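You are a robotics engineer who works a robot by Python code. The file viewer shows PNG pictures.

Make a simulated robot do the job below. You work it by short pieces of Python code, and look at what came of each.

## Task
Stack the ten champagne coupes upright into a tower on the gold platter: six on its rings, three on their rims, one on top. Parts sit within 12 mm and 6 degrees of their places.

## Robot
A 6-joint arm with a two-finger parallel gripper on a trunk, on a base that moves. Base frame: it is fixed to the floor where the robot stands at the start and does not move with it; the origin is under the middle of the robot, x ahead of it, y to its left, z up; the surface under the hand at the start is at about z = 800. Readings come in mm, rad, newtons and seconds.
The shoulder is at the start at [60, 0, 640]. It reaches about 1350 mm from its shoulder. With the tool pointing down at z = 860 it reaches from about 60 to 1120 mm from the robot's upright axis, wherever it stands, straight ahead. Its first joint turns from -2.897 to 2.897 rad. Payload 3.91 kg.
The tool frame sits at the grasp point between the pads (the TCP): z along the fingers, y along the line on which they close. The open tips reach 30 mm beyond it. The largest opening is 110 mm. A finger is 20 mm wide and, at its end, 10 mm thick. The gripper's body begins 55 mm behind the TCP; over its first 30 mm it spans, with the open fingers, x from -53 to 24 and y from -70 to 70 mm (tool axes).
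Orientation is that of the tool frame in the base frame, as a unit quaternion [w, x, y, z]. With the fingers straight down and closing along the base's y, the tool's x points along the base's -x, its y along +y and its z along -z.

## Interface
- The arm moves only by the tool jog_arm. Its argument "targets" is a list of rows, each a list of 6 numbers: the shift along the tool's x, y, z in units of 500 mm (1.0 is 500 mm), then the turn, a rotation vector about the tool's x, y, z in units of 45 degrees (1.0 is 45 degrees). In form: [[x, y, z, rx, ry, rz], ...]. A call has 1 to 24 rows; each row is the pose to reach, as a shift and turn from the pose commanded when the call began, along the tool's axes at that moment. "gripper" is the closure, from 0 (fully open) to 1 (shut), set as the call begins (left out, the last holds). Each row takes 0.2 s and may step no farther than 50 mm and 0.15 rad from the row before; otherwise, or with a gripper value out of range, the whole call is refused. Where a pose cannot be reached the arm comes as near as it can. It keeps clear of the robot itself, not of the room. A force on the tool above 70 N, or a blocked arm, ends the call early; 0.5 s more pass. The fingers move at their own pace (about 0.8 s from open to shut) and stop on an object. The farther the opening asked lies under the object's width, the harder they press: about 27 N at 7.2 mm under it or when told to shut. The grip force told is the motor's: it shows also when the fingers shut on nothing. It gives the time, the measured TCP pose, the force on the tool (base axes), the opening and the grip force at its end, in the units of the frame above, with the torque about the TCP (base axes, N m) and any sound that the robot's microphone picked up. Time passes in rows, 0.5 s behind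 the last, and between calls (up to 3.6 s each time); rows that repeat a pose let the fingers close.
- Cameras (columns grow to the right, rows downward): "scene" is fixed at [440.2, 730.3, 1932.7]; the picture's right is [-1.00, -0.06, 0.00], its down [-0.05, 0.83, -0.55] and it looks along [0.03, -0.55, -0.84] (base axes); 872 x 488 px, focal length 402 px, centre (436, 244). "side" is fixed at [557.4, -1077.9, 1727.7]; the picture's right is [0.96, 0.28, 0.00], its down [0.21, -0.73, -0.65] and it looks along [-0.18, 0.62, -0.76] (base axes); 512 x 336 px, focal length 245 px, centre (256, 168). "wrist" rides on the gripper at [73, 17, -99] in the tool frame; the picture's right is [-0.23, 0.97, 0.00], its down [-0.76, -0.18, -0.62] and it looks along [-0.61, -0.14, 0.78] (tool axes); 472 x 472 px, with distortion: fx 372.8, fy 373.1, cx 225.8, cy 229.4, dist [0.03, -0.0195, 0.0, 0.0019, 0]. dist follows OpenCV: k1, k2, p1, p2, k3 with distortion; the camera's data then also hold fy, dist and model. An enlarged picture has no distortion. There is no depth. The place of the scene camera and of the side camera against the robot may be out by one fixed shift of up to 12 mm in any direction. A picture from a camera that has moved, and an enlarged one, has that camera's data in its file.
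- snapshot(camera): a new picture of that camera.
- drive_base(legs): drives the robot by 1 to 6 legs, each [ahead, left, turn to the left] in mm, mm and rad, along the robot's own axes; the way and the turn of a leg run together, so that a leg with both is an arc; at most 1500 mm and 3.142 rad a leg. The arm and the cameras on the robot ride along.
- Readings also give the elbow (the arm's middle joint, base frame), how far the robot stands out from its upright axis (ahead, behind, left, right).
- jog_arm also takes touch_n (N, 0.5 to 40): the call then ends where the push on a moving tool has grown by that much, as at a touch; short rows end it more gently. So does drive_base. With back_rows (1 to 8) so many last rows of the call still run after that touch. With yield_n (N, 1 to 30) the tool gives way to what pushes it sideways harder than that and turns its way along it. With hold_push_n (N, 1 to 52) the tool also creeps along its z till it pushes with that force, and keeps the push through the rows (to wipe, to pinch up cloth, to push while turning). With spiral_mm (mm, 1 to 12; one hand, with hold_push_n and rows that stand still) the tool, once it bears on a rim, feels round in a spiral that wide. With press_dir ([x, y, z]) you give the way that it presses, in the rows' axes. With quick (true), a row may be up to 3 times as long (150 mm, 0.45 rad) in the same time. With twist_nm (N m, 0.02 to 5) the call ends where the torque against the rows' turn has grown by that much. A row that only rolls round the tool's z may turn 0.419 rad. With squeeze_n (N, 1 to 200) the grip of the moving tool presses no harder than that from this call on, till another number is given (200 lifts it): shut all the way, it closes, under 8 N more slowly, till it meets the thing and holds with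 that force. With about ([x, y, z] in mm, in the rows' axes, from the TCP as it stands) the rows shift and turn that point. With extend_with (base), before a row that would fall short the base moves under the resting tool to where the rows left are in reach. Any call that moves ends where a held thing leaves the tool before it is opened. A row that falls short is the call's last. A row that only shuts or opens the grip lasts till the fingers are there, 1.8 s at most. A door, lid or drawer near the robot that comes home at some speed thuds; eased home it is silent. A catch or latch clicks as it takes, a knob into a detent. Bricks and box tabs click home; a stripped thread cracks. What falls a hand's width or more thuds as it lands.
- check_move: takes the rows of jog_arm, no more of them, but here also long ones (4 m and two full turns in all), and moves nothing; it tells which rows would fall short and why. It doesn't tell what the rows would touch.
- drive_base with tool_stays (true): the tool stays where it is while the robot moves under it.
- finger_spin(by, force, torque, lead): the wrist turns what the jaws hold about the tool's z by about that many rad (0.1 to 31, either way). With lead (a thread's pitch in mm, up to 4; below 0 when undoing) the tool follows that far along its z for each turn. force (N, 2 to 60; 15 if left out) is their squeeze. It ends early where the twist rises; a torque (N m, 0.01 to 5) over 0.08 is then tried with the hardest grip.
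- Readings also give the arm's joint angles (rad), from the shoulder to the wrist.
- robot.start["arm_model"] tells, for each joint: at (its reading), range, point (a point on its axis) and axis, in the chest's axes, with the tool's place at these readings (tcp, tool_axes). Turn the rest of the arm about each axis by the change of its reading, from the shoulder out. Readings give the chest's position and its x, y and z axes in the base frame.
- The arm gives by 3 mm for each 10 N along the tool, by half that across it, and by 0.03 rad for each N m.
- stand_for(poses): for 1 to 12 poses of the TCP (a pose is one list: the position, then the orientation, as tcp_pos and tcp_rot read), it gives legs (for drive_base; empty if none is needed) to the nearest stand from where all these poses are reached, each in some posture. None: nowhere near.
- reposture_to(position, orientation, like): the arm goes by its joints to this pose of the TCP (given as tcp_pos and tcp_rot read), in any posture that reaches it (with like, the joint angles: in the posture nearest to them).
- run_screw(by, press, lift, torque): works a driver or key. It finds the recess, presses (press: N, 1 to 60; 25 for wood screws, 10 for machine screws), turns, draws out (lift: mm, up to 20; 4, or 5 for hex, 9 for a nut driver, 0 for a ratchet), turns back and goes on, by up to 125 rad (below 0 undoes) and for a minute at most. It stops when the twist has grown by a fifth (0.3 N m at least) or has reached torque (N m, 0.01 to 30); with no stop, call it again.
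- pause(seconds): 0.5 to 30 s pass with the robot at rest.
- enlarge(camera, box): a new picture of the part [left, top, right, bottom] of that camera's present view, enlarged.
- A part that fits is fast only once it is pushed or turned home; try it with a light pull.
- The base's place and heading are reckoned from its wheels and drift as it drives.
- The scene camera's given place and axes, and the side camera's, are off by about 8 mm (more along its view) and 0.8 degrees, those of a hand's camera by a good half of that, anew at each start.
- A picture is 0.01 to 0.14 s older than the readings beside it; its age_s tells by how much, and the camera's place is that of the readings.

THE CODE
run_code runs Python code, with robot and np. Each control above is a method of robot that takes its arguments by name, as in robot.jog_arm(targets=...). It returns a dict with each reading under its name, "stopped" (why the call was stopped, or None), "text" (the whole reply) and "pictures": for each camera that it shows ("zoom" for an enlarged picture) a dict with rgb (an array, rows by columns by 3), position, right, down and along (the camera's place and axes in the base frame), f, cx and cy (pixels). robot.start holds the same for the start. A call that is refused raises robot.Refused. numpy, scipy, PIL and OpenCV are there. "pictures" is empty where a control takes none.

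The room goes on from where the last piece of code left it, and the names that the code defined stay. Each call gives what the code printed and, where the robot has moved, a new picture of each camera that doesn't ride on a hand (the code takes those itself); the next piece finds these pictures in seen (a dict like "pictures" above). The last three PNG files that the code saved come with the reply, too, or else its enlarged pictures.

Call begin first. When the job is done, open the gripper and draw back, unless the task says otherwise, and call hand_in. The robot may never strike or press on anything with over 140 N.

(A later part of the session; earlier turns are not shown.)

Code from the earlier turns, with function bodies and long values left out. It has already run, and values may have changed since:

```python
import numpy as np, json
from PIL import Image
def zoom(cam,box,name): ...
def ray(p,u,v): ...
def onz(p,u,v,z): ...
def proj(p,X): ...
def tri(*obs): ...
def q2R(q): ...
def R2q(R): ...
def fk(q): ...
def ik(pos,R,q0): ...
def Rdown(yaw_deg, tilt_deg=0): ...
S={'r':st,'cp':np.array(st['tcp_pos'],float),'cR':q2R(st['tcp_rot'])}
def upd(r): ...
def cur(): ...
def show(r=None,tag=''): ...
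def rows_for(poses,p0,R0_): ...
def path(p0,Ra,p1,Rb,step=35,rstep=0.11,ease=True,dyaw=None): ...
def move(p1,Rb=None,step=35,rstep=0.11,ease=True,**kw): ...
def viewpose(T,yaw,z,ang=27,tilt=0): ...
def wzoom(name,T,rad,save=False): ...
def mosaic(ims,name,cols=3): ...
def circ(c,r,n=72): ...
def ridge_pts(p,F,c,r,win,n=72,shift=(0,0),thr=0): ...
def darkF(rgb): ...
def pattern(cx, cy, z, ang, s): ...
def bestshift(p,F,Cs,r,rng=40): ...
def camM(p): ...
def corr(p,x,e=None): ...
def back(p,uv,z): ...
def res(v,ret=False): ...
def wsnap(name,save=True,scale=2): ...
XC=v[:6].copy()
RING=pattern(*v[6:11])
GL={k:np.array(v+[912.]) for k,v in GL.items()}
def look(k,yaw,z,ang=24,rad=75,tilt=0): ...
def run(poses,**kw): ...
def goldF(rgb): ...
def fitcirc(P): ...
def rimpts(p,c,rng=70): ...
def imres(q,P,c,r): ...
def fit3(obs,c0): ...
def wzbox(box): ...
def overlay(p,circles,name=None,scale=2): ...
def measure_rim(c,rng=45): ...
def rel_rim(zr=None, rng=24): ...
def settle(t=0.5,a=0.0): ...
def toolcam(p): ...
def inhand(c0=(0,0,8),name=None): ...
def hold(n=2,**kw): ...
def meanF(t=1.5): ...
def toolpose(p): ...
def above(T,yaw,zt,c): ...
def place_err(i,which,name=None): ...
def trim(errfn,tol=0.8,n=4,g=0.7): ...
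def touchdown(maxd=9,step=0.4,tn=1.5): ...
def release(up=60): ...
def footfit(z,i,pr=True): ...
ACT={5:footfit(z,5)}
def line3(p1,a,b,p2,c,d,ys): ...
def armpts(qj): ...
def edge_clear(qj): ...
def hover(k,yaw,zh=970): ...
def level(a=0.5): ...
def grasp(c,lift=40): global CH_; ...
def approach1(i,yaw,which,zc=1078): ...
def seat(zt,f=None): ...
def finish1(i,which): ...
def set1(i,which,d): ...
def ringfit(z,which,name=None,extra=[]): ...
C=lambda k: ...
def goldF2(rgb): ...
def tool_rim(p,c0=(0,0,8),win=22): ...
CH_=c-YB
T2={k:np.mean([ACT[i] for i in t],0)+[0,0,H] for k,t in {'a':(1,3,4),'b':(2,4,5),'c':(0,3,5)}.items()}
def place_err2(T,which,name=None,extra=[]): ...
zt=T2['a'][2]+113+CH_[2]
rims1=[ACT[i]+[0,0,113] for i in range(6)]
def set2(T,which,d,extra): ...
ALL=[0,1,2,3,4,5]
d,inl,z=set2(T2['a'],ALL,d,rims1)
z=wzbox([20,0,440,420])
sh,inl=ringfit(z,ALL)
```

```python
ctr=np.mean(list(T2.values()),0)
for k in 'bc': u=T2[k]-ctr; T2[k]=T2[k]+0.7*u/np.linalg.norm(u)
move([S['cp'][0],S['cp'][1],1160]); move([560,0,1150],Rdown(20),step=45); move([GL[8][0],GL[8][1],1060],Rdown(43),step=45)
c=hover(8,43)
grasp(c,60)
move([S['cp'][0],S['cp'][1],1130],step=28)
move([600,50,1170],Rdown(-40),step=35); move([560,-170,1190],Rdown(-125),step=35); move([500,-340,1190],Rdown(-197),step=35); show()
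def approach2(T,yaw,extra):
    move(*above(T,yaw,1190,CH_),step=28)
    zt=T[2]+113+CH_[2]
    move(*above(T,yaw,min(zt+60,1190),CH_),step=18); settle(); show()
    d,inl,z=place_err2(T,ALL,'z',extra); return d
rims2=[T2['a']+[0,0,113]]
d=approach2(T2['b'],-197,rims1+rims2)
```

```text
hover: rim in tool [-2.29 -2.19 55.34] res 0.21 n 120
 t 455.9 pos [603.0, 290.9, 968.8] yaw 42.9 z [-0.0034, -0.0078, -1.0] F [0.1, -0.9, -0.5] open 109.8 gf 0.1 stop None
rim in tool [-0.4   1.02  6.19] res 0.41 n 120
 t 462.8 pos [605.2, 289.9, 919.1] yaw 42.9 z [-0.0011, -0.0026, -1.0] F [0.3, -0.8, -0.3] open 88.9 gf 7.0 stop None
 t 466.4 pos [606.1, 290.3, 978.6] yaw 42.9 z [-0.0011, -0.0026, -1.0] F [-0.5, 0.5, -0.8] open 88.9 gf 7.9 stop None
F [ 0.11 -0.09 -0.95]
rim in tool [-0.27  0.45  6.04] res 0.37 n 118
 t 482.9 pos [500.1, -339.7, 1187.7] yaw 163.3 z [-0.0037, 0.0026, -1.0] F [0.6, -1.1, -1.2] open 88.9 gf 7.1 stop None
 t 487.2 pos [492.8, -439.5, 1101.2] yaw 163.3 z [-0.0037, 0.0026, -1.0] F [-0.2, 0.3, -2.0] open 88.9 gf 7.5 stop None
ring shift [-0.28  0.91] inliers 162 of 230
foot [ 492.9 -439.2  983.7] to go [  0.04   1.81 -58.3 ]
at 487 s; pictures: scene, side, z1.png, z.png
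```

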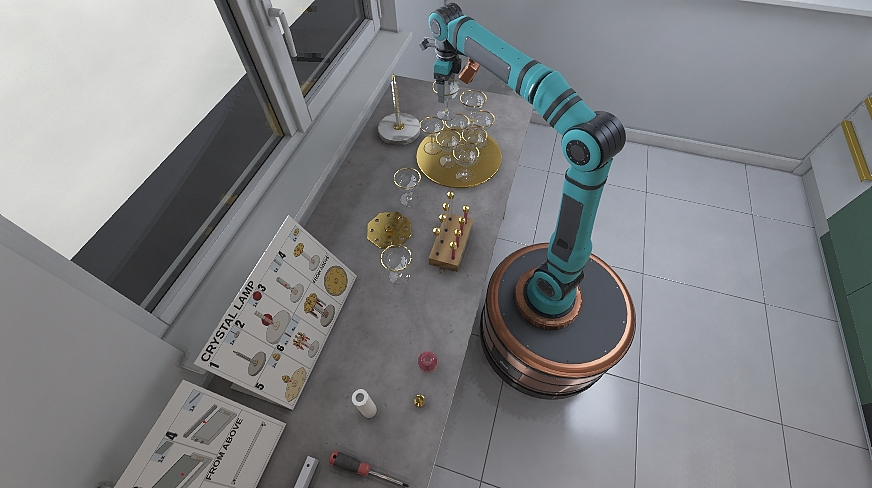

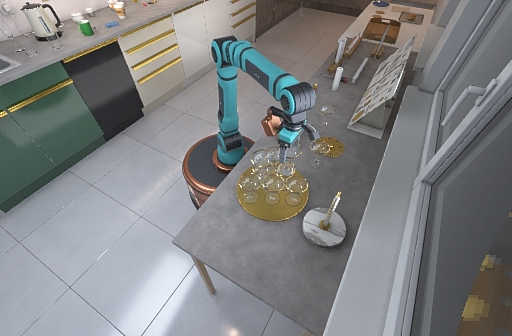

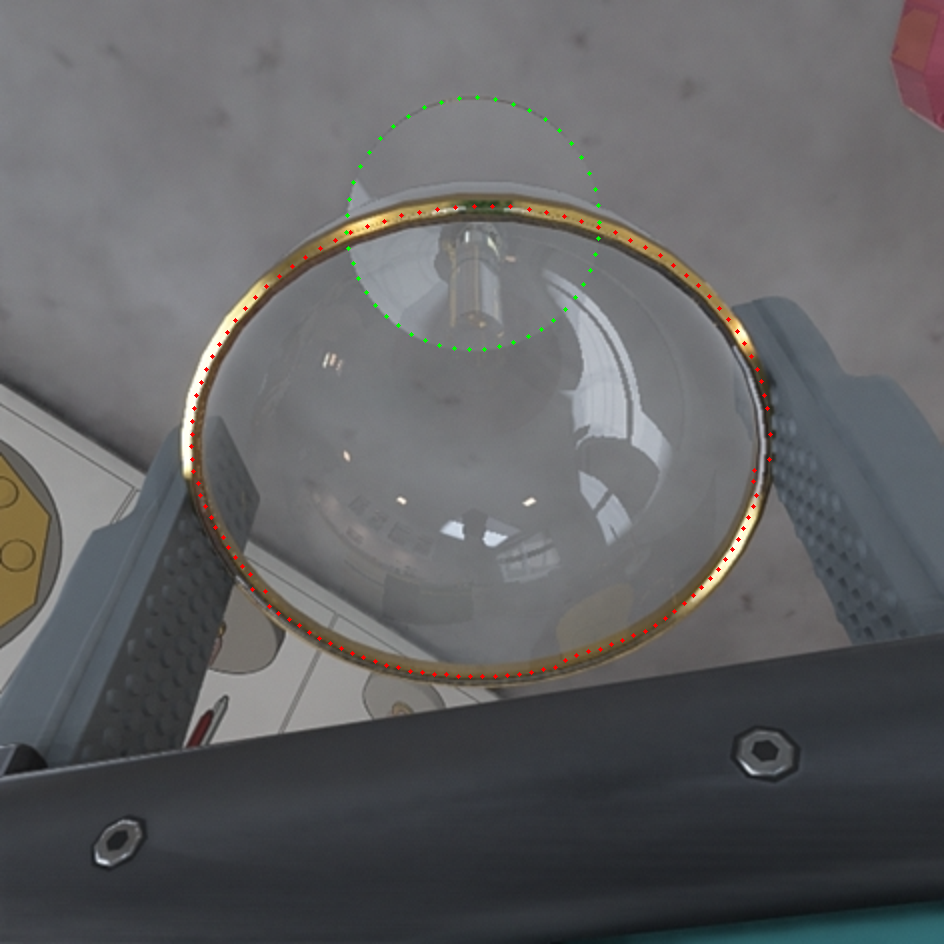

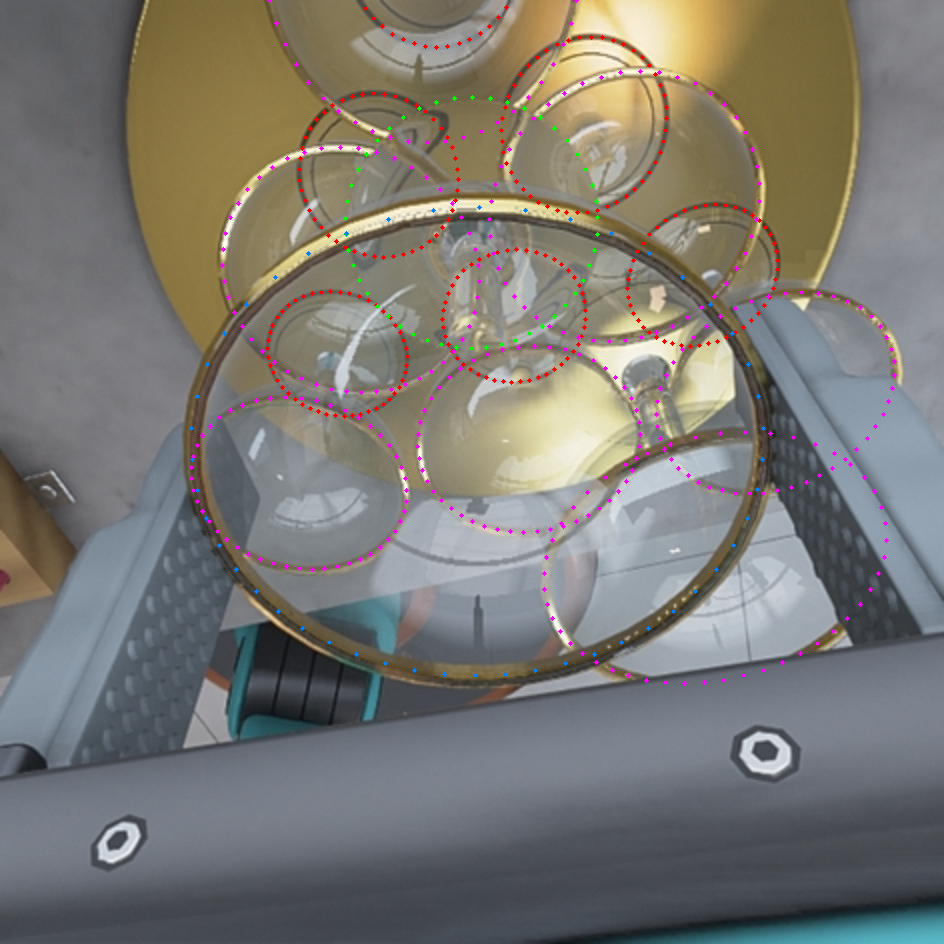

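```python
d,inl,z=set2(T2['b'],ALL,d,rims1+rims2)
```

```text
ring shift [0.45 0.18] inliers 173 of 232
foot [ 492.1 -437.7  940. ] to go [  1.58  -0.42 -14.59]
ring shift [1.19 0.06] inliers 178 of 235
foot [ 494.2 -438.1  939.8] to go [  0.24  -0.16 -14.41]
ring shift [ 0.66 -0.11] inliers 179 of 243
foot [ 493.4 -438.8  932.2] to go [ 0.47  0.38 -6.79]
 t 497.9 pos [494.7, -437.9, 1045.2] yaw 163.3 z [-0.0037, 0.0026, -1.0] F [0.6, 0.5, -1.6] open 88.9 gf 7.1 stop None
 t 498.8 pos [494.6, -437.9, 1045.2] yaw 163.3 z [-0.0037, 0.0026, -1.0] F [-0.6, 0.2, -0.8] open 88.9 gf 7.0 stop stopped in row 2: the force on the tool changed by as much as was asked; the commanded pose now lies on the row's line, as far along as the tool got
expected 1044.4325874917417
F [ 0.01 -0.04 -1.13] 1045.3
F [-0.1  -0.17 -1.32] 1045.3
F [-0.02  0.09 -1.34] 1045.3
F [-0.17  0.07 -1.04] 1045.3
F [-0.34  0.17  0.42] 1045.0
ring shift [ 0.57 -0.63] inliers 192 of 251
foot [ 493.5 -439.3  925.8] to go [ 0.28  0.34 -0.41]
at 508 s; pictures: scene, side, z.png
```

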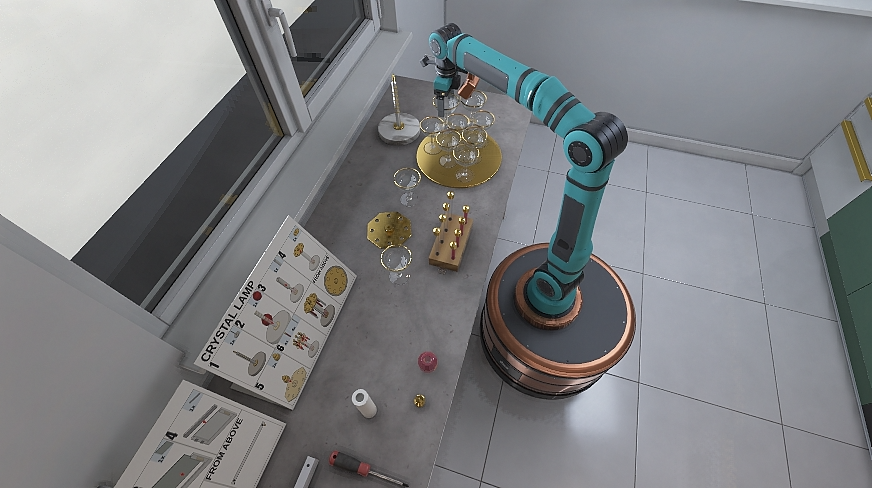

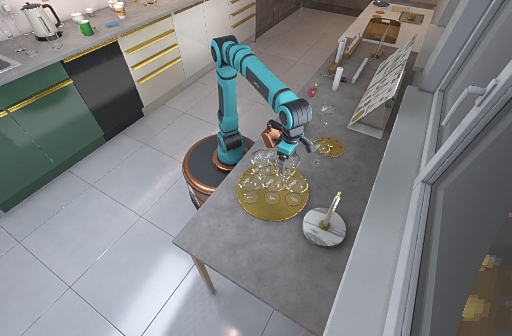

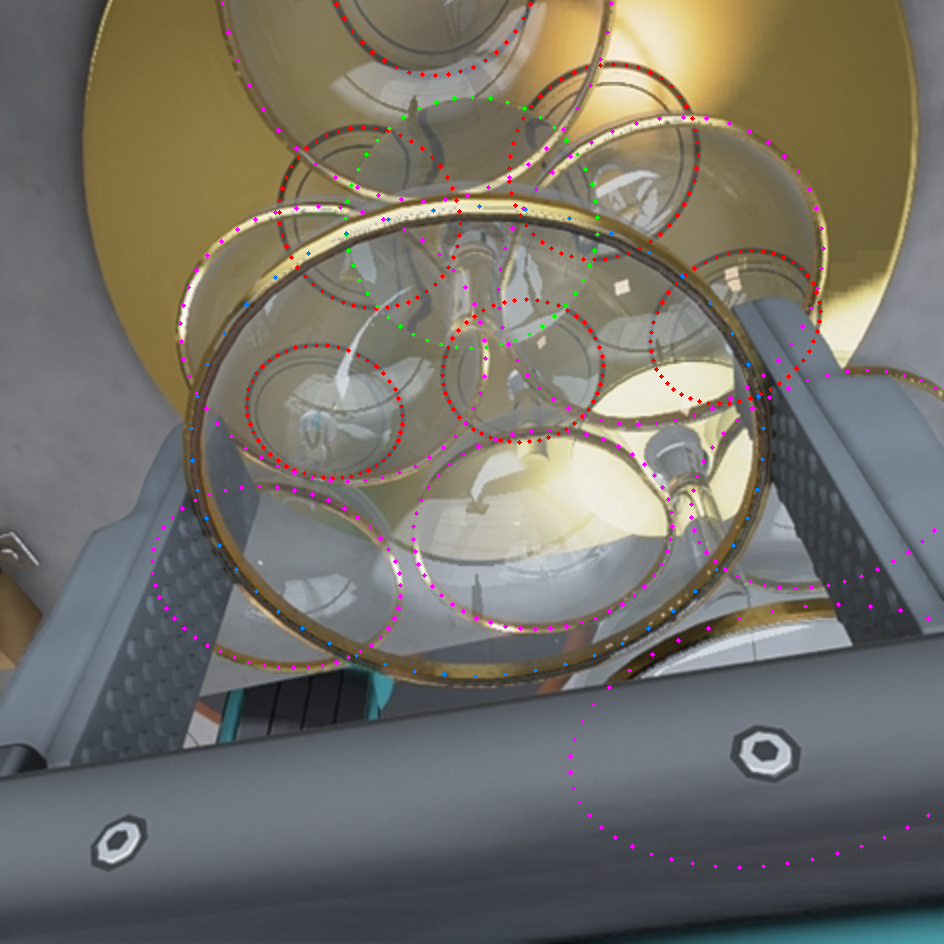

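```python
release()
rims2.append(T2['b']+[0,0,113])
z=wzbox([20,0,440,420]); sh,inl=ringfit(z,ALL)
overlay(z,[(c+sh,44.2,(255,0,255)) for c in rims1]+[(c+sh,44.2,(0,128,255)) for c in rims2],'z');
```

```text
t 509.5 pos [494.5, -440.3, 1044.9] yaw 163.4 z [0.0028, 0.0056, -1.0] F [-0.9, 0.9, 0.4] open 110.0 gf 0.0 stop None
 t 512.0 pos [495.8, -437.4, 1104.7] yaw 163.3 z [0.0029, 0.0056, -1.0] F [0.4, 0.0, -0.6] open 110.0 gf 0.0 stop None
ring shift [ 1.04 -1.44] inliers 166 of 237
at 512 s; pictures: scene, side, z.png
```

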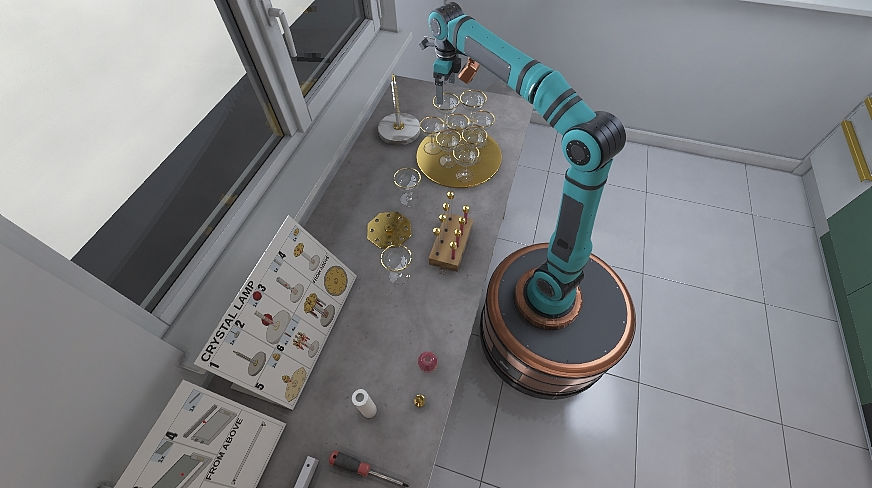

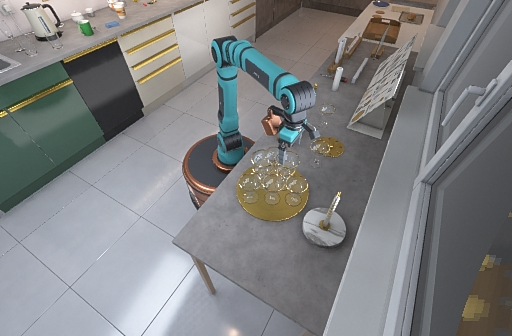

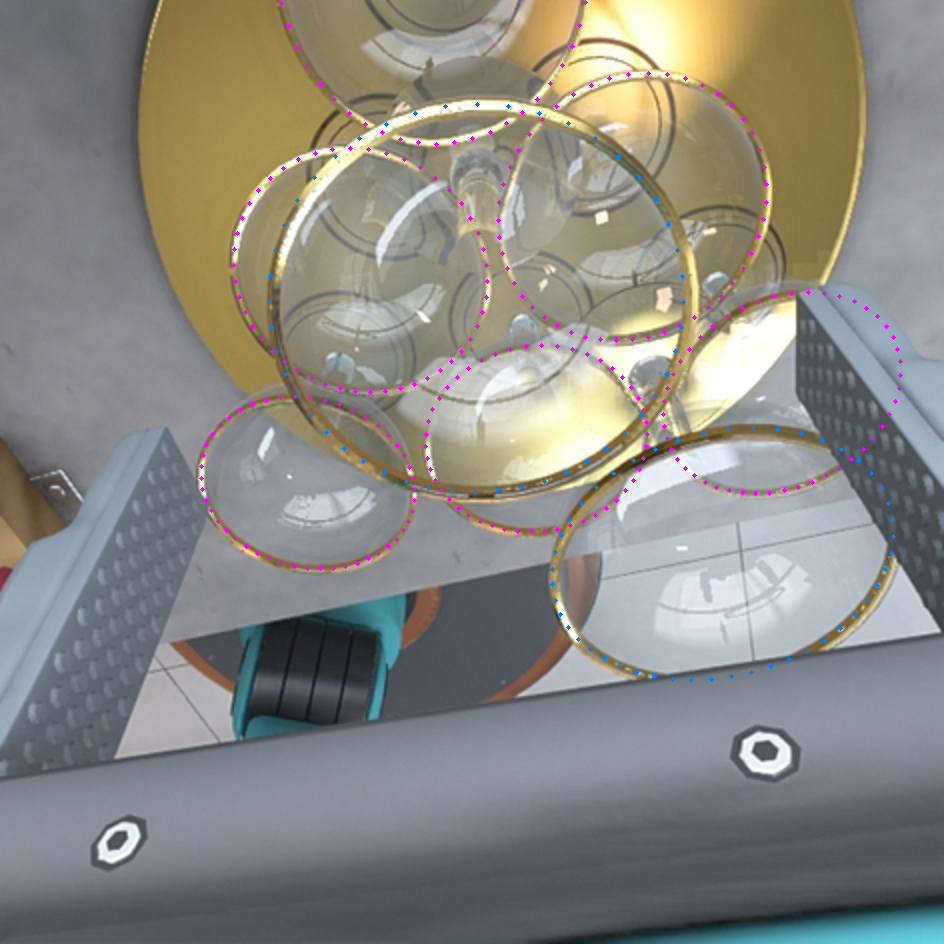

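```python
move([S['cp'][0],S['cp'][1],1170]); move([560,-200,1170],Rdown(-130),step=45); move([GL[6][0],GL[6][1],1100],Rdown(-77),step=45)
c=hover(6,-77)
grasp(c,60)
move([S['cp'][0],S['cp'][1],1150],step=28)
move([520,-220,1190],step=35); show()
d=approach2(T2['c'],-77,rims1+rims2)
```

```text
hover: rim in tool [-0.27  1.53 59.32] res 0.36 n 120
 t 522.9 pos [608.7, 118.4, 972.5] yaw -77.1 z [0.0, 0.0, -1.0] F [0.0, 0.4, 0.0] open 110.0 gf 0.0 stop None
rim in tool [-0.13  0.58  8.71] res 0.35 n 119
 t 529.8 pos [610.3, 118.3, 921.6] yaw -76.9 z [-0.0016, 0.0012, -1.0] F [0.6, -0.4, 0.0] open 89.2 gf 7.7 stop None
 t 533.4 pos [610.3, 119.0, 980.1] yaw -76.8 z [-0.0028, -0.0003, -1.0] F [-0.4, 0.2, -1.2] open 89.2 gf 6.9 stop None
F [-0.07  0.06 -1.39]
rim in tool [0.49 0.33 8.14] res 0.54 n 113
 t 540.2 pos [520.0, -220.4, 1190.9] yaw -76.9 z [-0.0012, -0.0016, -1.0] F [-0.5, -0.6, -1.1] open 89.2 gf 6.8 stop None
 t 544.9 pos [427.2, -368.8, 1106.0] yaw -76.8 z [-0.0028, -0.0003, -1.0] F [0.5, -0.4, -0.4] open 89.2 gf 7.3 stop None
ring shift [-1.11 -0.16] inliers 135 of 211
foot [ 426.2 -369.6  984.5] to go [  0.93   1.34 -59.08]
at 545 s; pictures: scene, side, z1.png, z.png
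```

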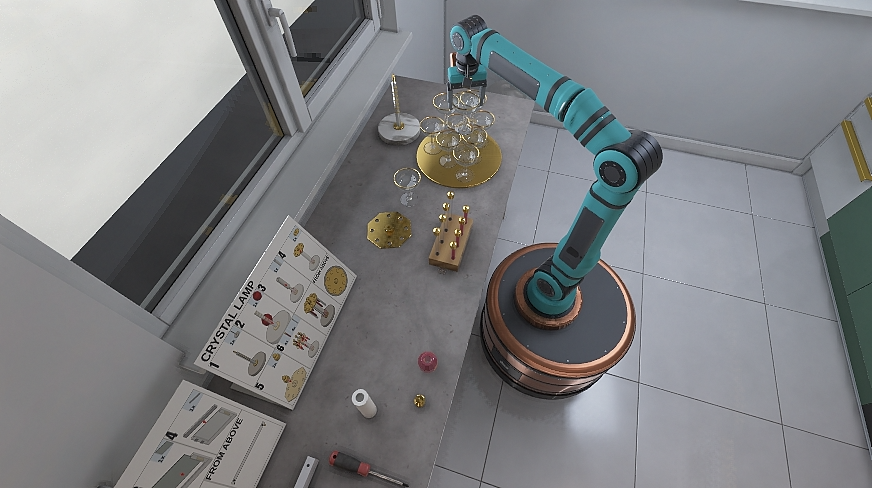

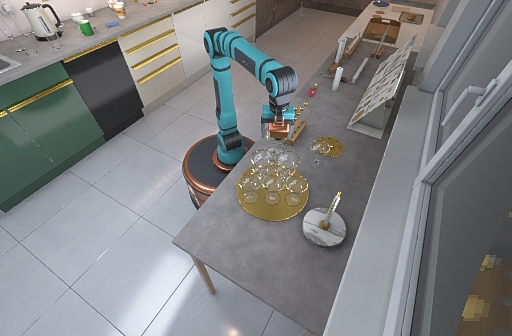

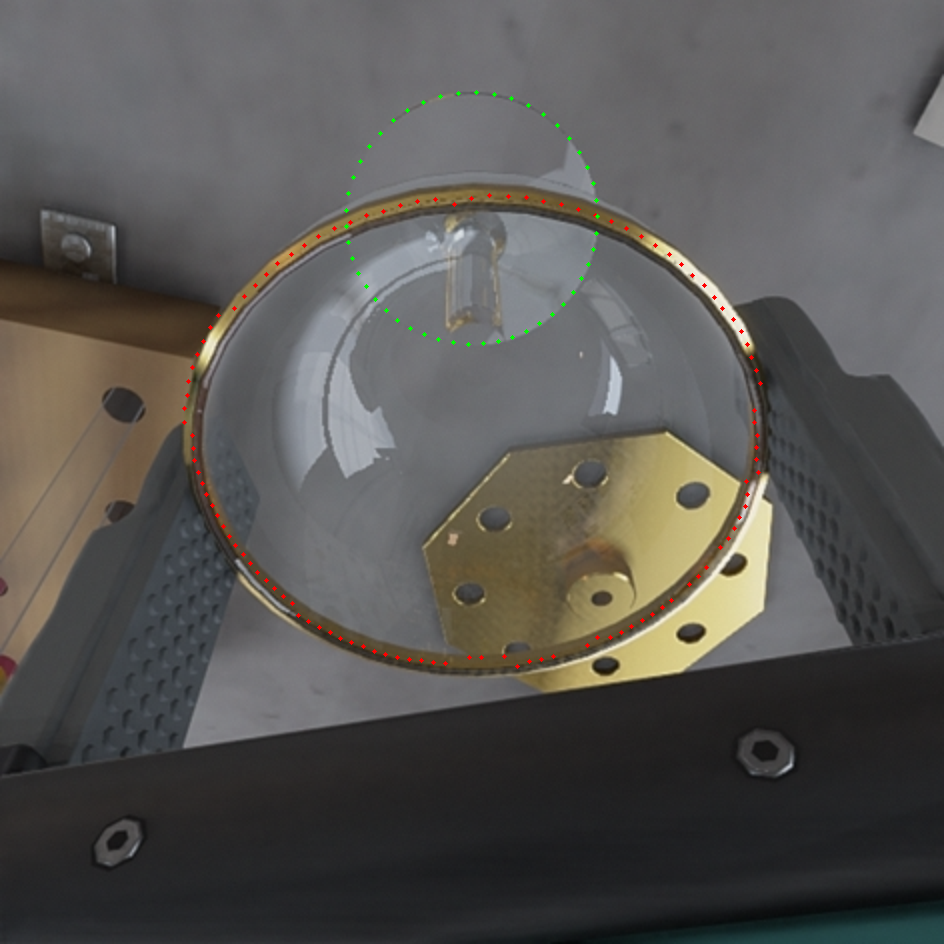

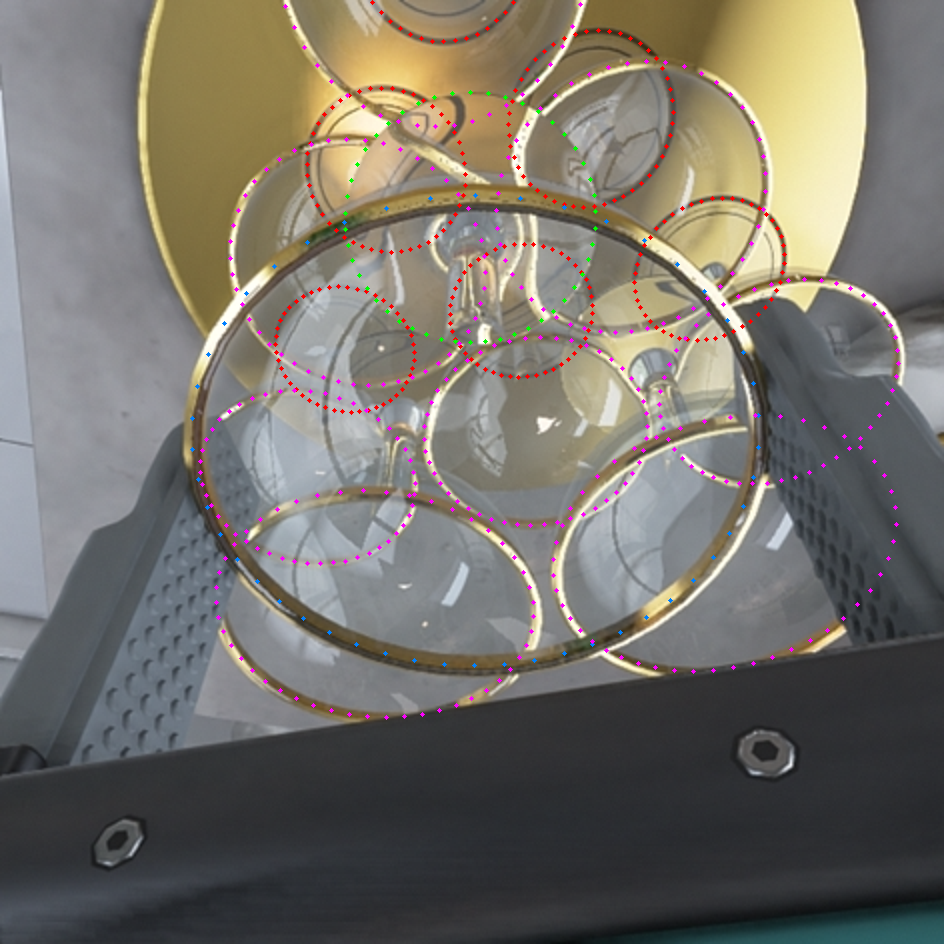

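```python
d,inl,z=set2(T2['c'],ALL,d,rims1+rims2)
```

```text
ring shift [-0.07  0.11] inliers 153 of 230
foot [ 427.3 -368.9  945.8] to go [  0.84   0.92 -20.37]
ring shift [-0.18 -0.  ] inliers 163 of 225
foot [ 427.4 -369.4  943.8] to go [  0.65   1.31 -18.41]
ring shift [ 0.32 -0.3 ] inliers 168 of 227
foot [ 428.4 -367.9  943.6] to go [  0.15  -0.47 -18.18]
ring shift [-0.84 -0.45] inliers 167 of 237
foot [ 428.6 -368.5  931.2] to go [-1.17 -0.09 -5.76]
ring shift [0.51 0.03] inliers 171 of 232
foot [ 428.7 -367.   932.5] to go [ 0.04 -1.07 -7.07]
ring shift [-0.25  0.68] inliers 169 of 231
foot [ 427.6 -367.5  931.8] to go [ 0.32  0.09 -6.37]
 t 560.0 pos [429.4, -366.8, 1047.9] yaw -76.9 z [-0.0031, 0.0025, -1.0] F [0.6, -0.1, -0.8] open 89.2 gf 7.4 stop stopped in row 24: the force on the tool changed by as much as was asked; the commanded pose now lies on the row's line, as far along as the tool got
expected 1046.5336894217012
F [-0.07  0.06 -1.17] 1047.9
F [ 0.04 -0.01  0.11] 1047.6
ring shift [0.26 0.62] inliers 168 of 239
foot [ 428.5 -367.9  926.7] to go [ 0.01  0.4  -1.33]
at 563 s; pictures: scene, side, z.png
```

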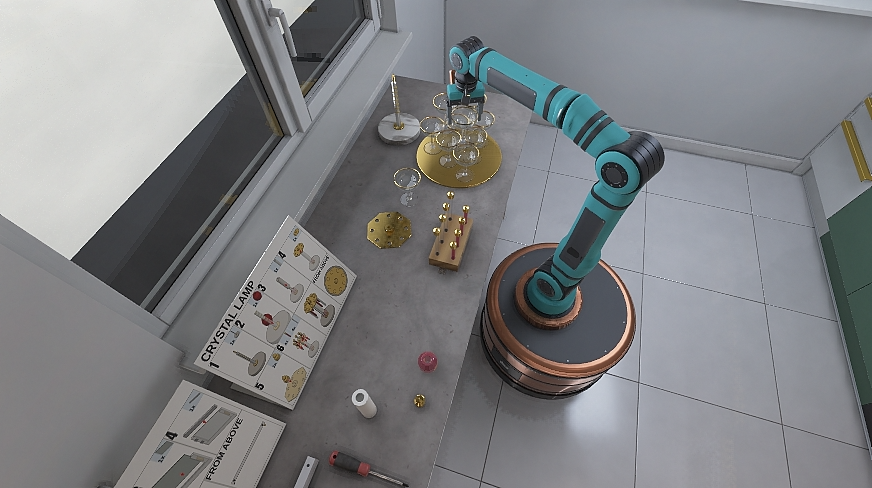

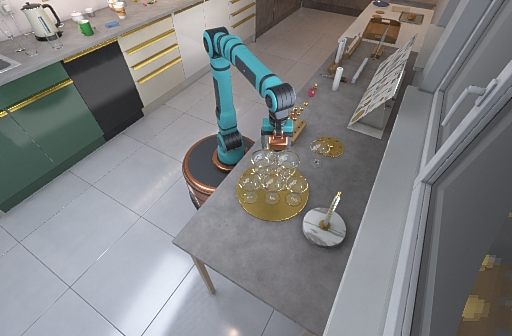

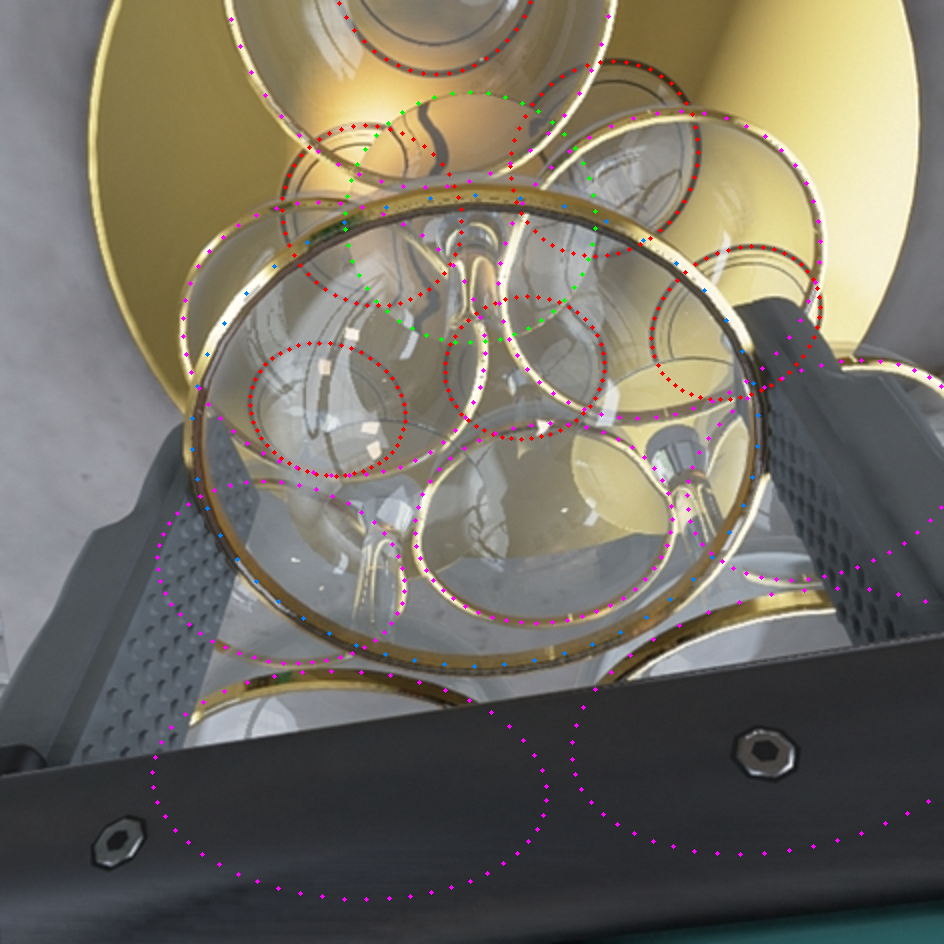

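```python
release()
rims2.append(T2['c']+[0,0,113])
z=wzbox([20,0,440,420]); sh,inl=ringfit(z,ALL)
overlay(z,[(c+sh,44.2,(255,0,255)) for c in rims1]+[(c+sh,44.2,(0,128,255)) for c in rims2],'z');
```

```text
t 565.3 pos [428.2, -367.9, 1045.9] yaw -76.9 z [0.0009, 0.0044, -1.0] F [0.0, 0.8, -0.3] open 109.8 gf 0.0 stop None
 t 567.8 pos [428.1, -368.9, 1106.3] yaw -76.9 z [0.0009, 0.0044, -1.0] F [-0.5, -0.4, -0.2] open 109.8 gf 0.1 stop None
ring shift [0.52 0.89] inliers 143 of 221
at 568 s; pictures: scene, side, z.png
```

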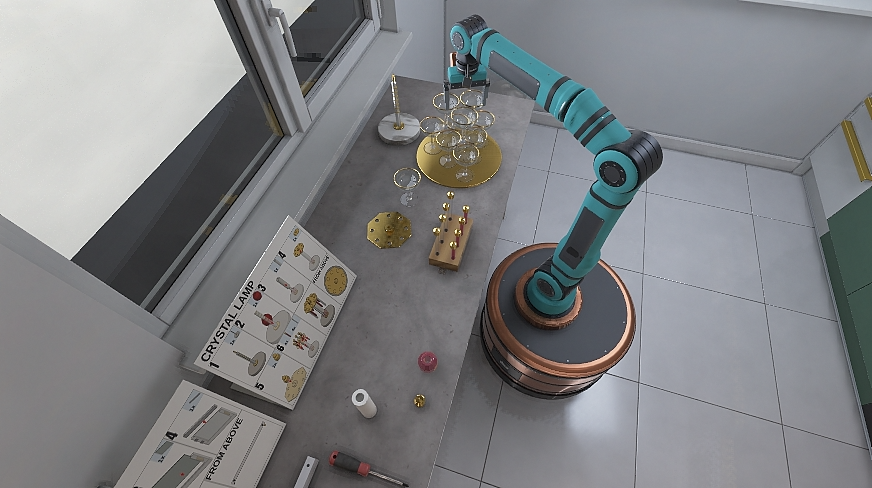

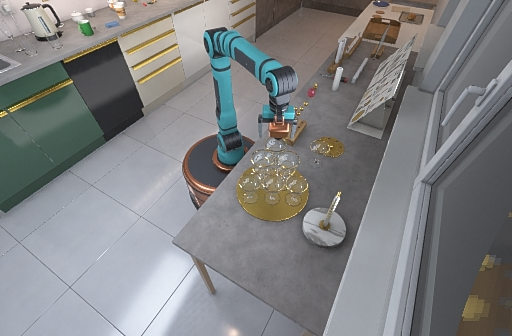

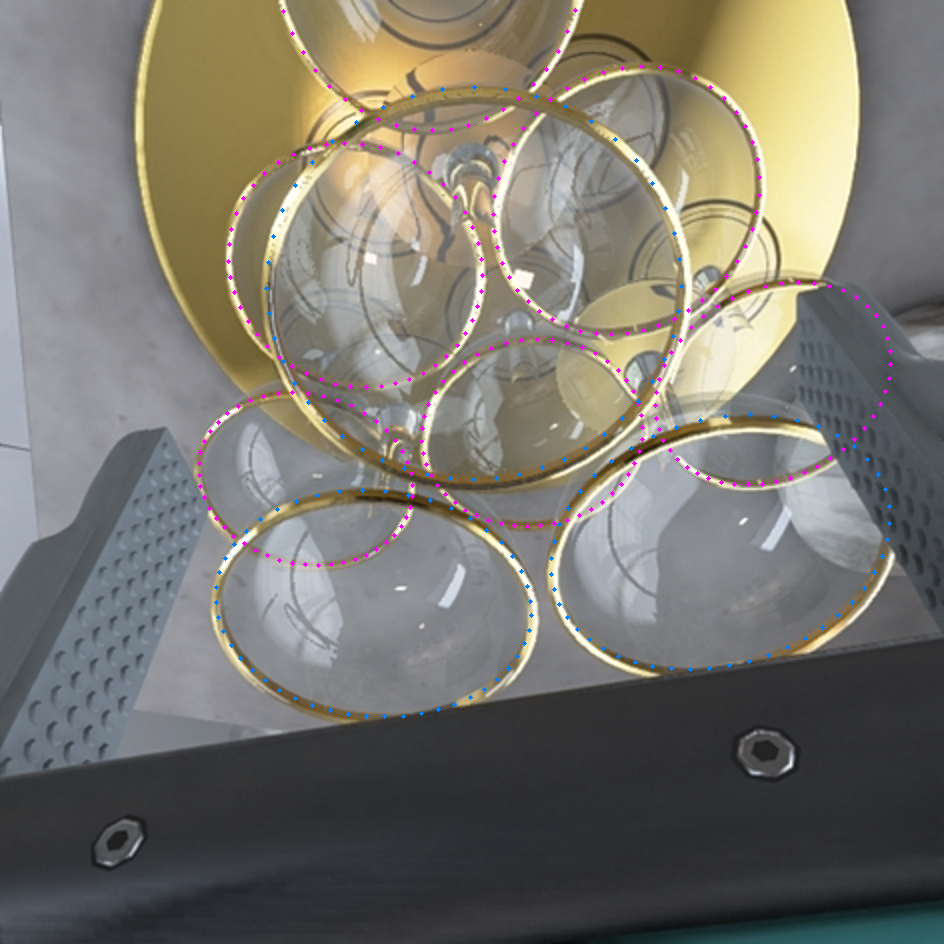

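```python
move([S['cp'][0],S['cp'][1],1140]); move([GL[5][0],GL[5][1],1110],step=40)
c=hover(5,-77)
grasp(c,60)
T3=np.mean(list(T2.values()),0)+[0,0,116]; print(T3,RING.mean(0))
move([S['cp'][0],S['cp'][1],1200],step=28)
zt=T3[2]+113+CH_[2]
move(*above(T3,-77,1200,CH_),step=25); move(*above(T3,-77,zt+28,CH_),step=10); settle(); show()
d,inl,z=place_err2(T3,ALL,'z',rims1+rims2)
```

```text
hover: rim in tool [-1.5   0.11 56.18] res 0.37 n 120
 t 573.7 pos [611.0, -194.7, 968.6] yaw -76.9 z [0.0009, 0.0044, -1.0] F [0.3, -0.1, -0.4] open 109.8 gf 0.2 stop None
rim in tool [0.45 1.09 7.11] res 0.29 n 116
 t 580.5 pos [611.7, -196.6, 920.3] yaw -76.9 z [-0.0035, 0.0053, -1.0] F [-0.1, -0.3, 1.6] open 89.5 gf 7.7 stop None
 t 584.3 pos [611.7, -196.7, 979.1] yaw -76.9 z [-0.0035, 0.0053, -1.0] F [0.7, 0.7, -1.9] open 89.5 gf 7.2 stop None
F [-0.44 -0.24 -0.9 ]
rim in tool [0.26 0.54 6.81] res 0.29 n 116
[ 440.6298 -422.0519 1041.3945] [ 440.9047 -422.1212  810.3945]
 t 592.5 pos [441.2, -423.3, 1188.4] yaw -76.9 z [-0.0031, 0.0025, -1.0] F [-0.2, -0.2, -1.9] open 89.5 gf 7.2 stop None
ring shift [ 0.56 -0.01] inliers 109 of 170
foot [ 440.3 -423.6 1069.6] to go [  0.89   1.55 -28.21]
at 592 s; pictures: scene, side, z1.png, z.png
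```

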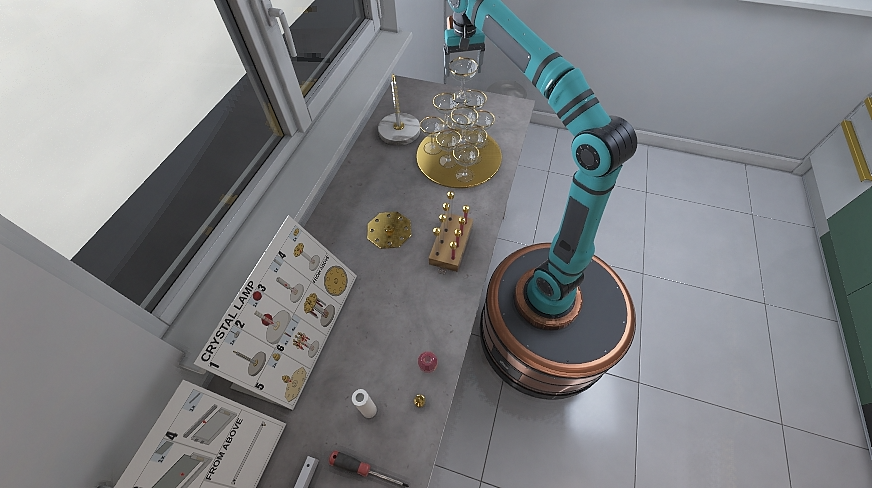

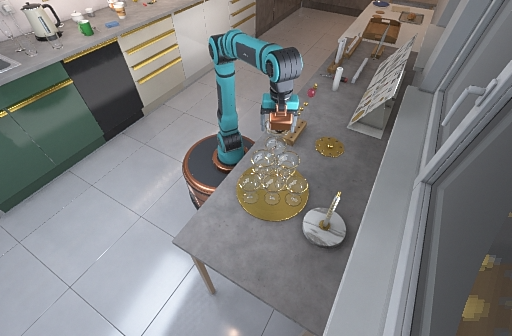

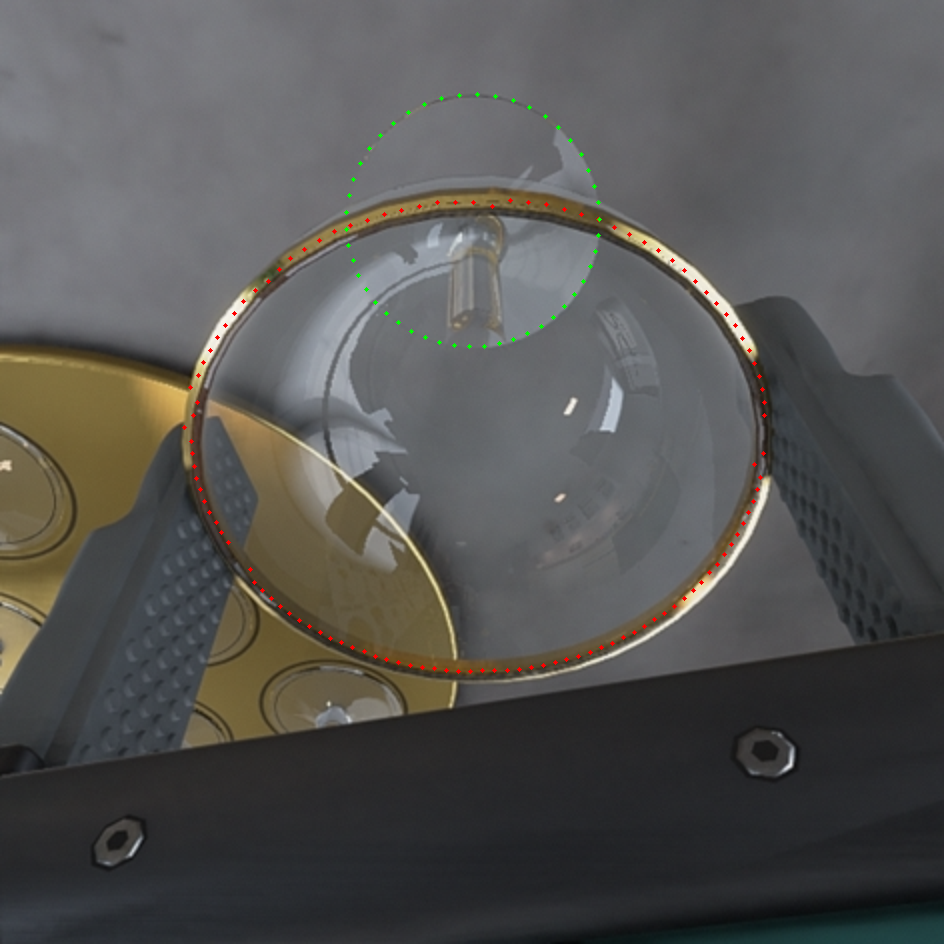

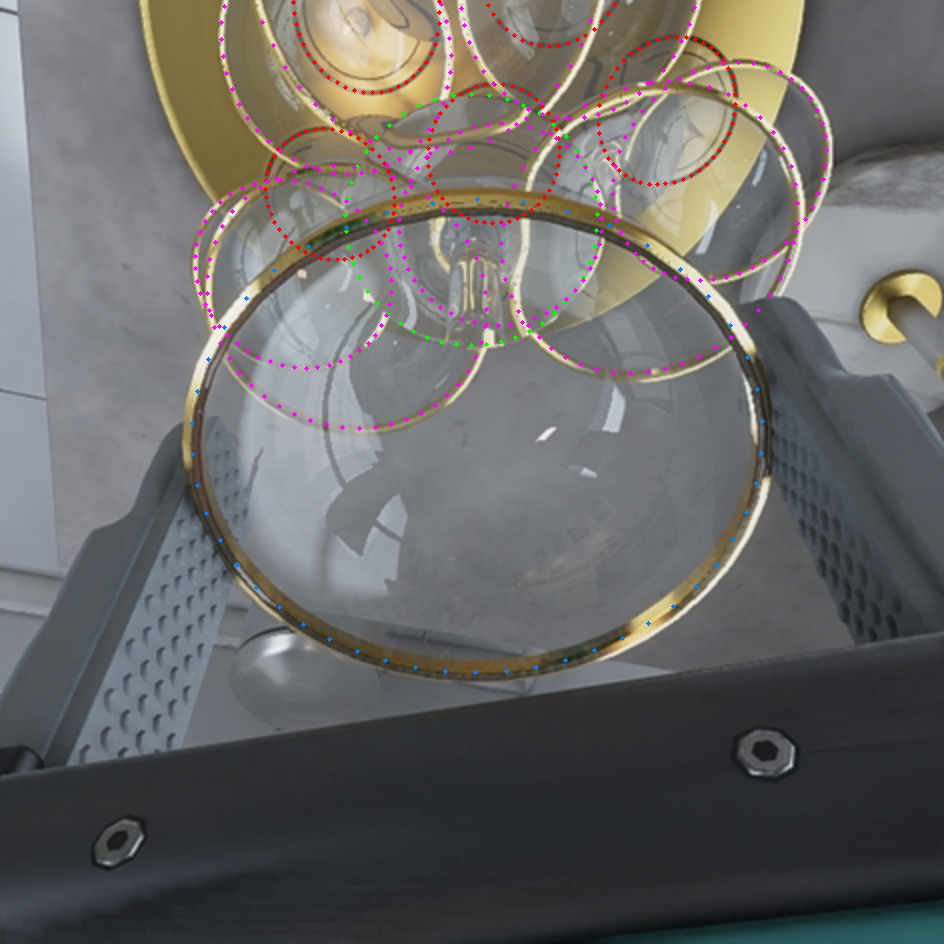

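```python
d,inl,z=set2(T3,ALL,d,rims1+rims2)
```

```text
ring shift [-1.69 -0.64] inliers 111 of 161
foot [ 438.3 -422.4 1059.8] to go [  0.62  -0.25 -18.42]
ring shift [-0.26 -0.02] inliers 109 of 168
foot [ 439.2 -422.6 1046.1] to go [ 1.16  0.53 -4.67]
ring shift [0.35 0.09] inliers 105 of 167
foot [ 441.2 -422.5 1044.4] to go [-0.18  0.55 -2.98]
 t 601.8 pos [441.5, -423.0, 1162.0] yaw -76.9 z [-0.0031, 0.0025, -1.0] F [-0.4, 0.6, 0.1] open 89.5 gf 7.6 stop stopped in row 19: the force on the tool changed by as much as was asked; the commanded pose now lies on the row's line, as far along as the tool got
expected 1161.2008849741467
F [0.06 0.34 0.35] 1162.0
ring shift [1.18 1.  ] inliers 101 of 160
foot [ 442.1 -422.  1042. ] to go [-0.32  0.92 -0.6 ]
at 603 s; pictures: scene, side, z.png
```

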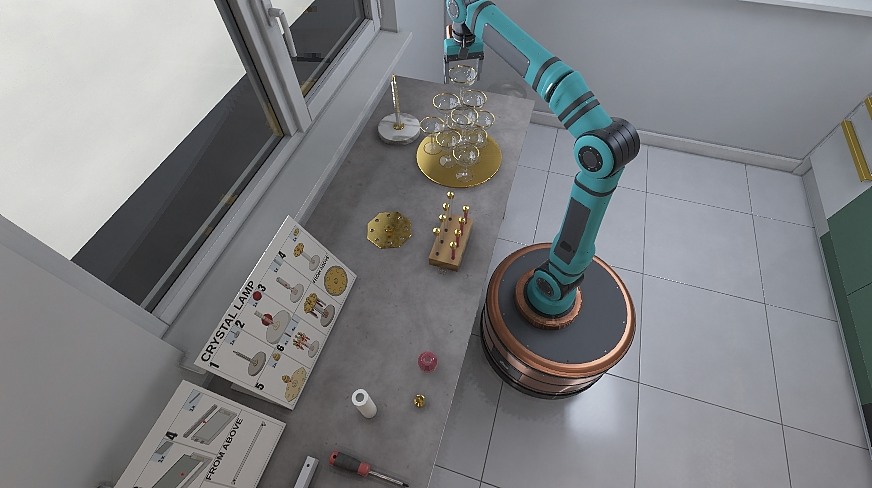

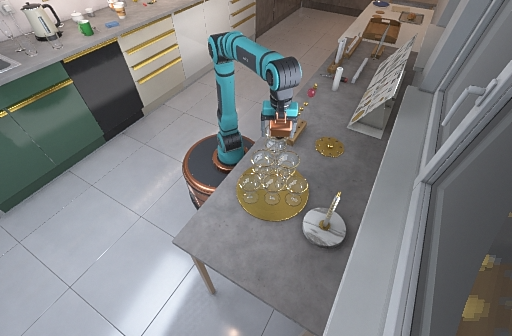

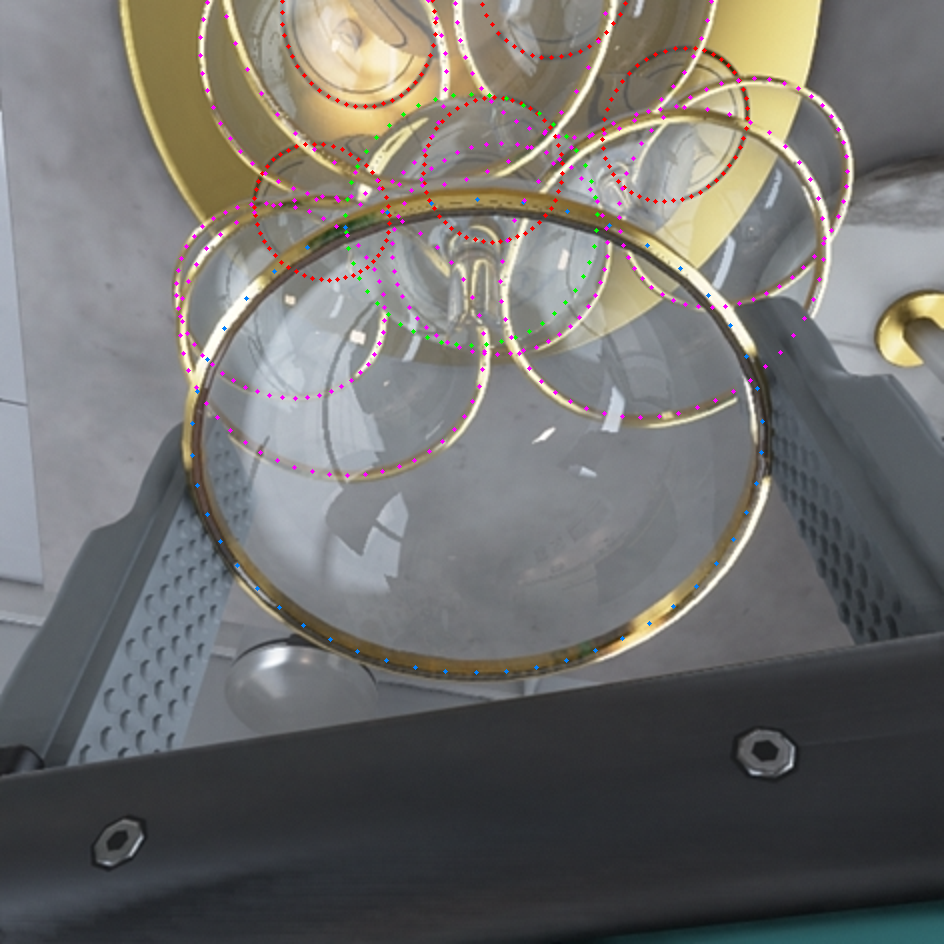

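```python
release(70)
move([S['cp'][0]+10,S['cp'][1]+60,1245],step=20)
move([520,-120,1240],step=30); 
move([540,-60,1160],Rdown(-93,-25),step=30); settle(2); show()
p=wsnap('w')
uv=proj(corr(p,XC),[441,-422,990])[0]; print(uv)
zf=wzbox([int(uv[0]-140),int(max(0,uv[1]-140)),int(uv[0]+140),int(uv[1]+140)])
allr=rims1+[r+[0,0,0.8] for r in rims2]+[T3+[0,0,113.5]]
overlay(zf,[(c,44.2,(255,0,255)) for c in allr],'z')
zoom('scene',[395,45,525,195],'a');
```

```text
t 605.3 pos [441.7, -422.9, 1162.4] yaw -76.9 z [0.0012, 0.0016, -1.0] F [1.5, 0.9, -0.3] open 109.6 gf 0.0 stop None
 t 608.0 pos [442.2, -422.9, 1230.1] yaw -76.9 z [0.0012, 0.0016, -1.0] F [0.2, -0.5, -0.5] open 109.6 gf 0.1 stop None
 t 616.8 pos [538.5, -60.1, 1162.7] yaw -92.9 z [-0.0202, -0.4156, -0.9093] F [0.7, 0.1, -1.4] open 109.6 gf 0.1 stop None
[215.6479 244.6599]
a (488, 872, 3) 1306.8 357.9 647.4
at 617 s; pictures: scene, side, w.png, z.png, a.png
```

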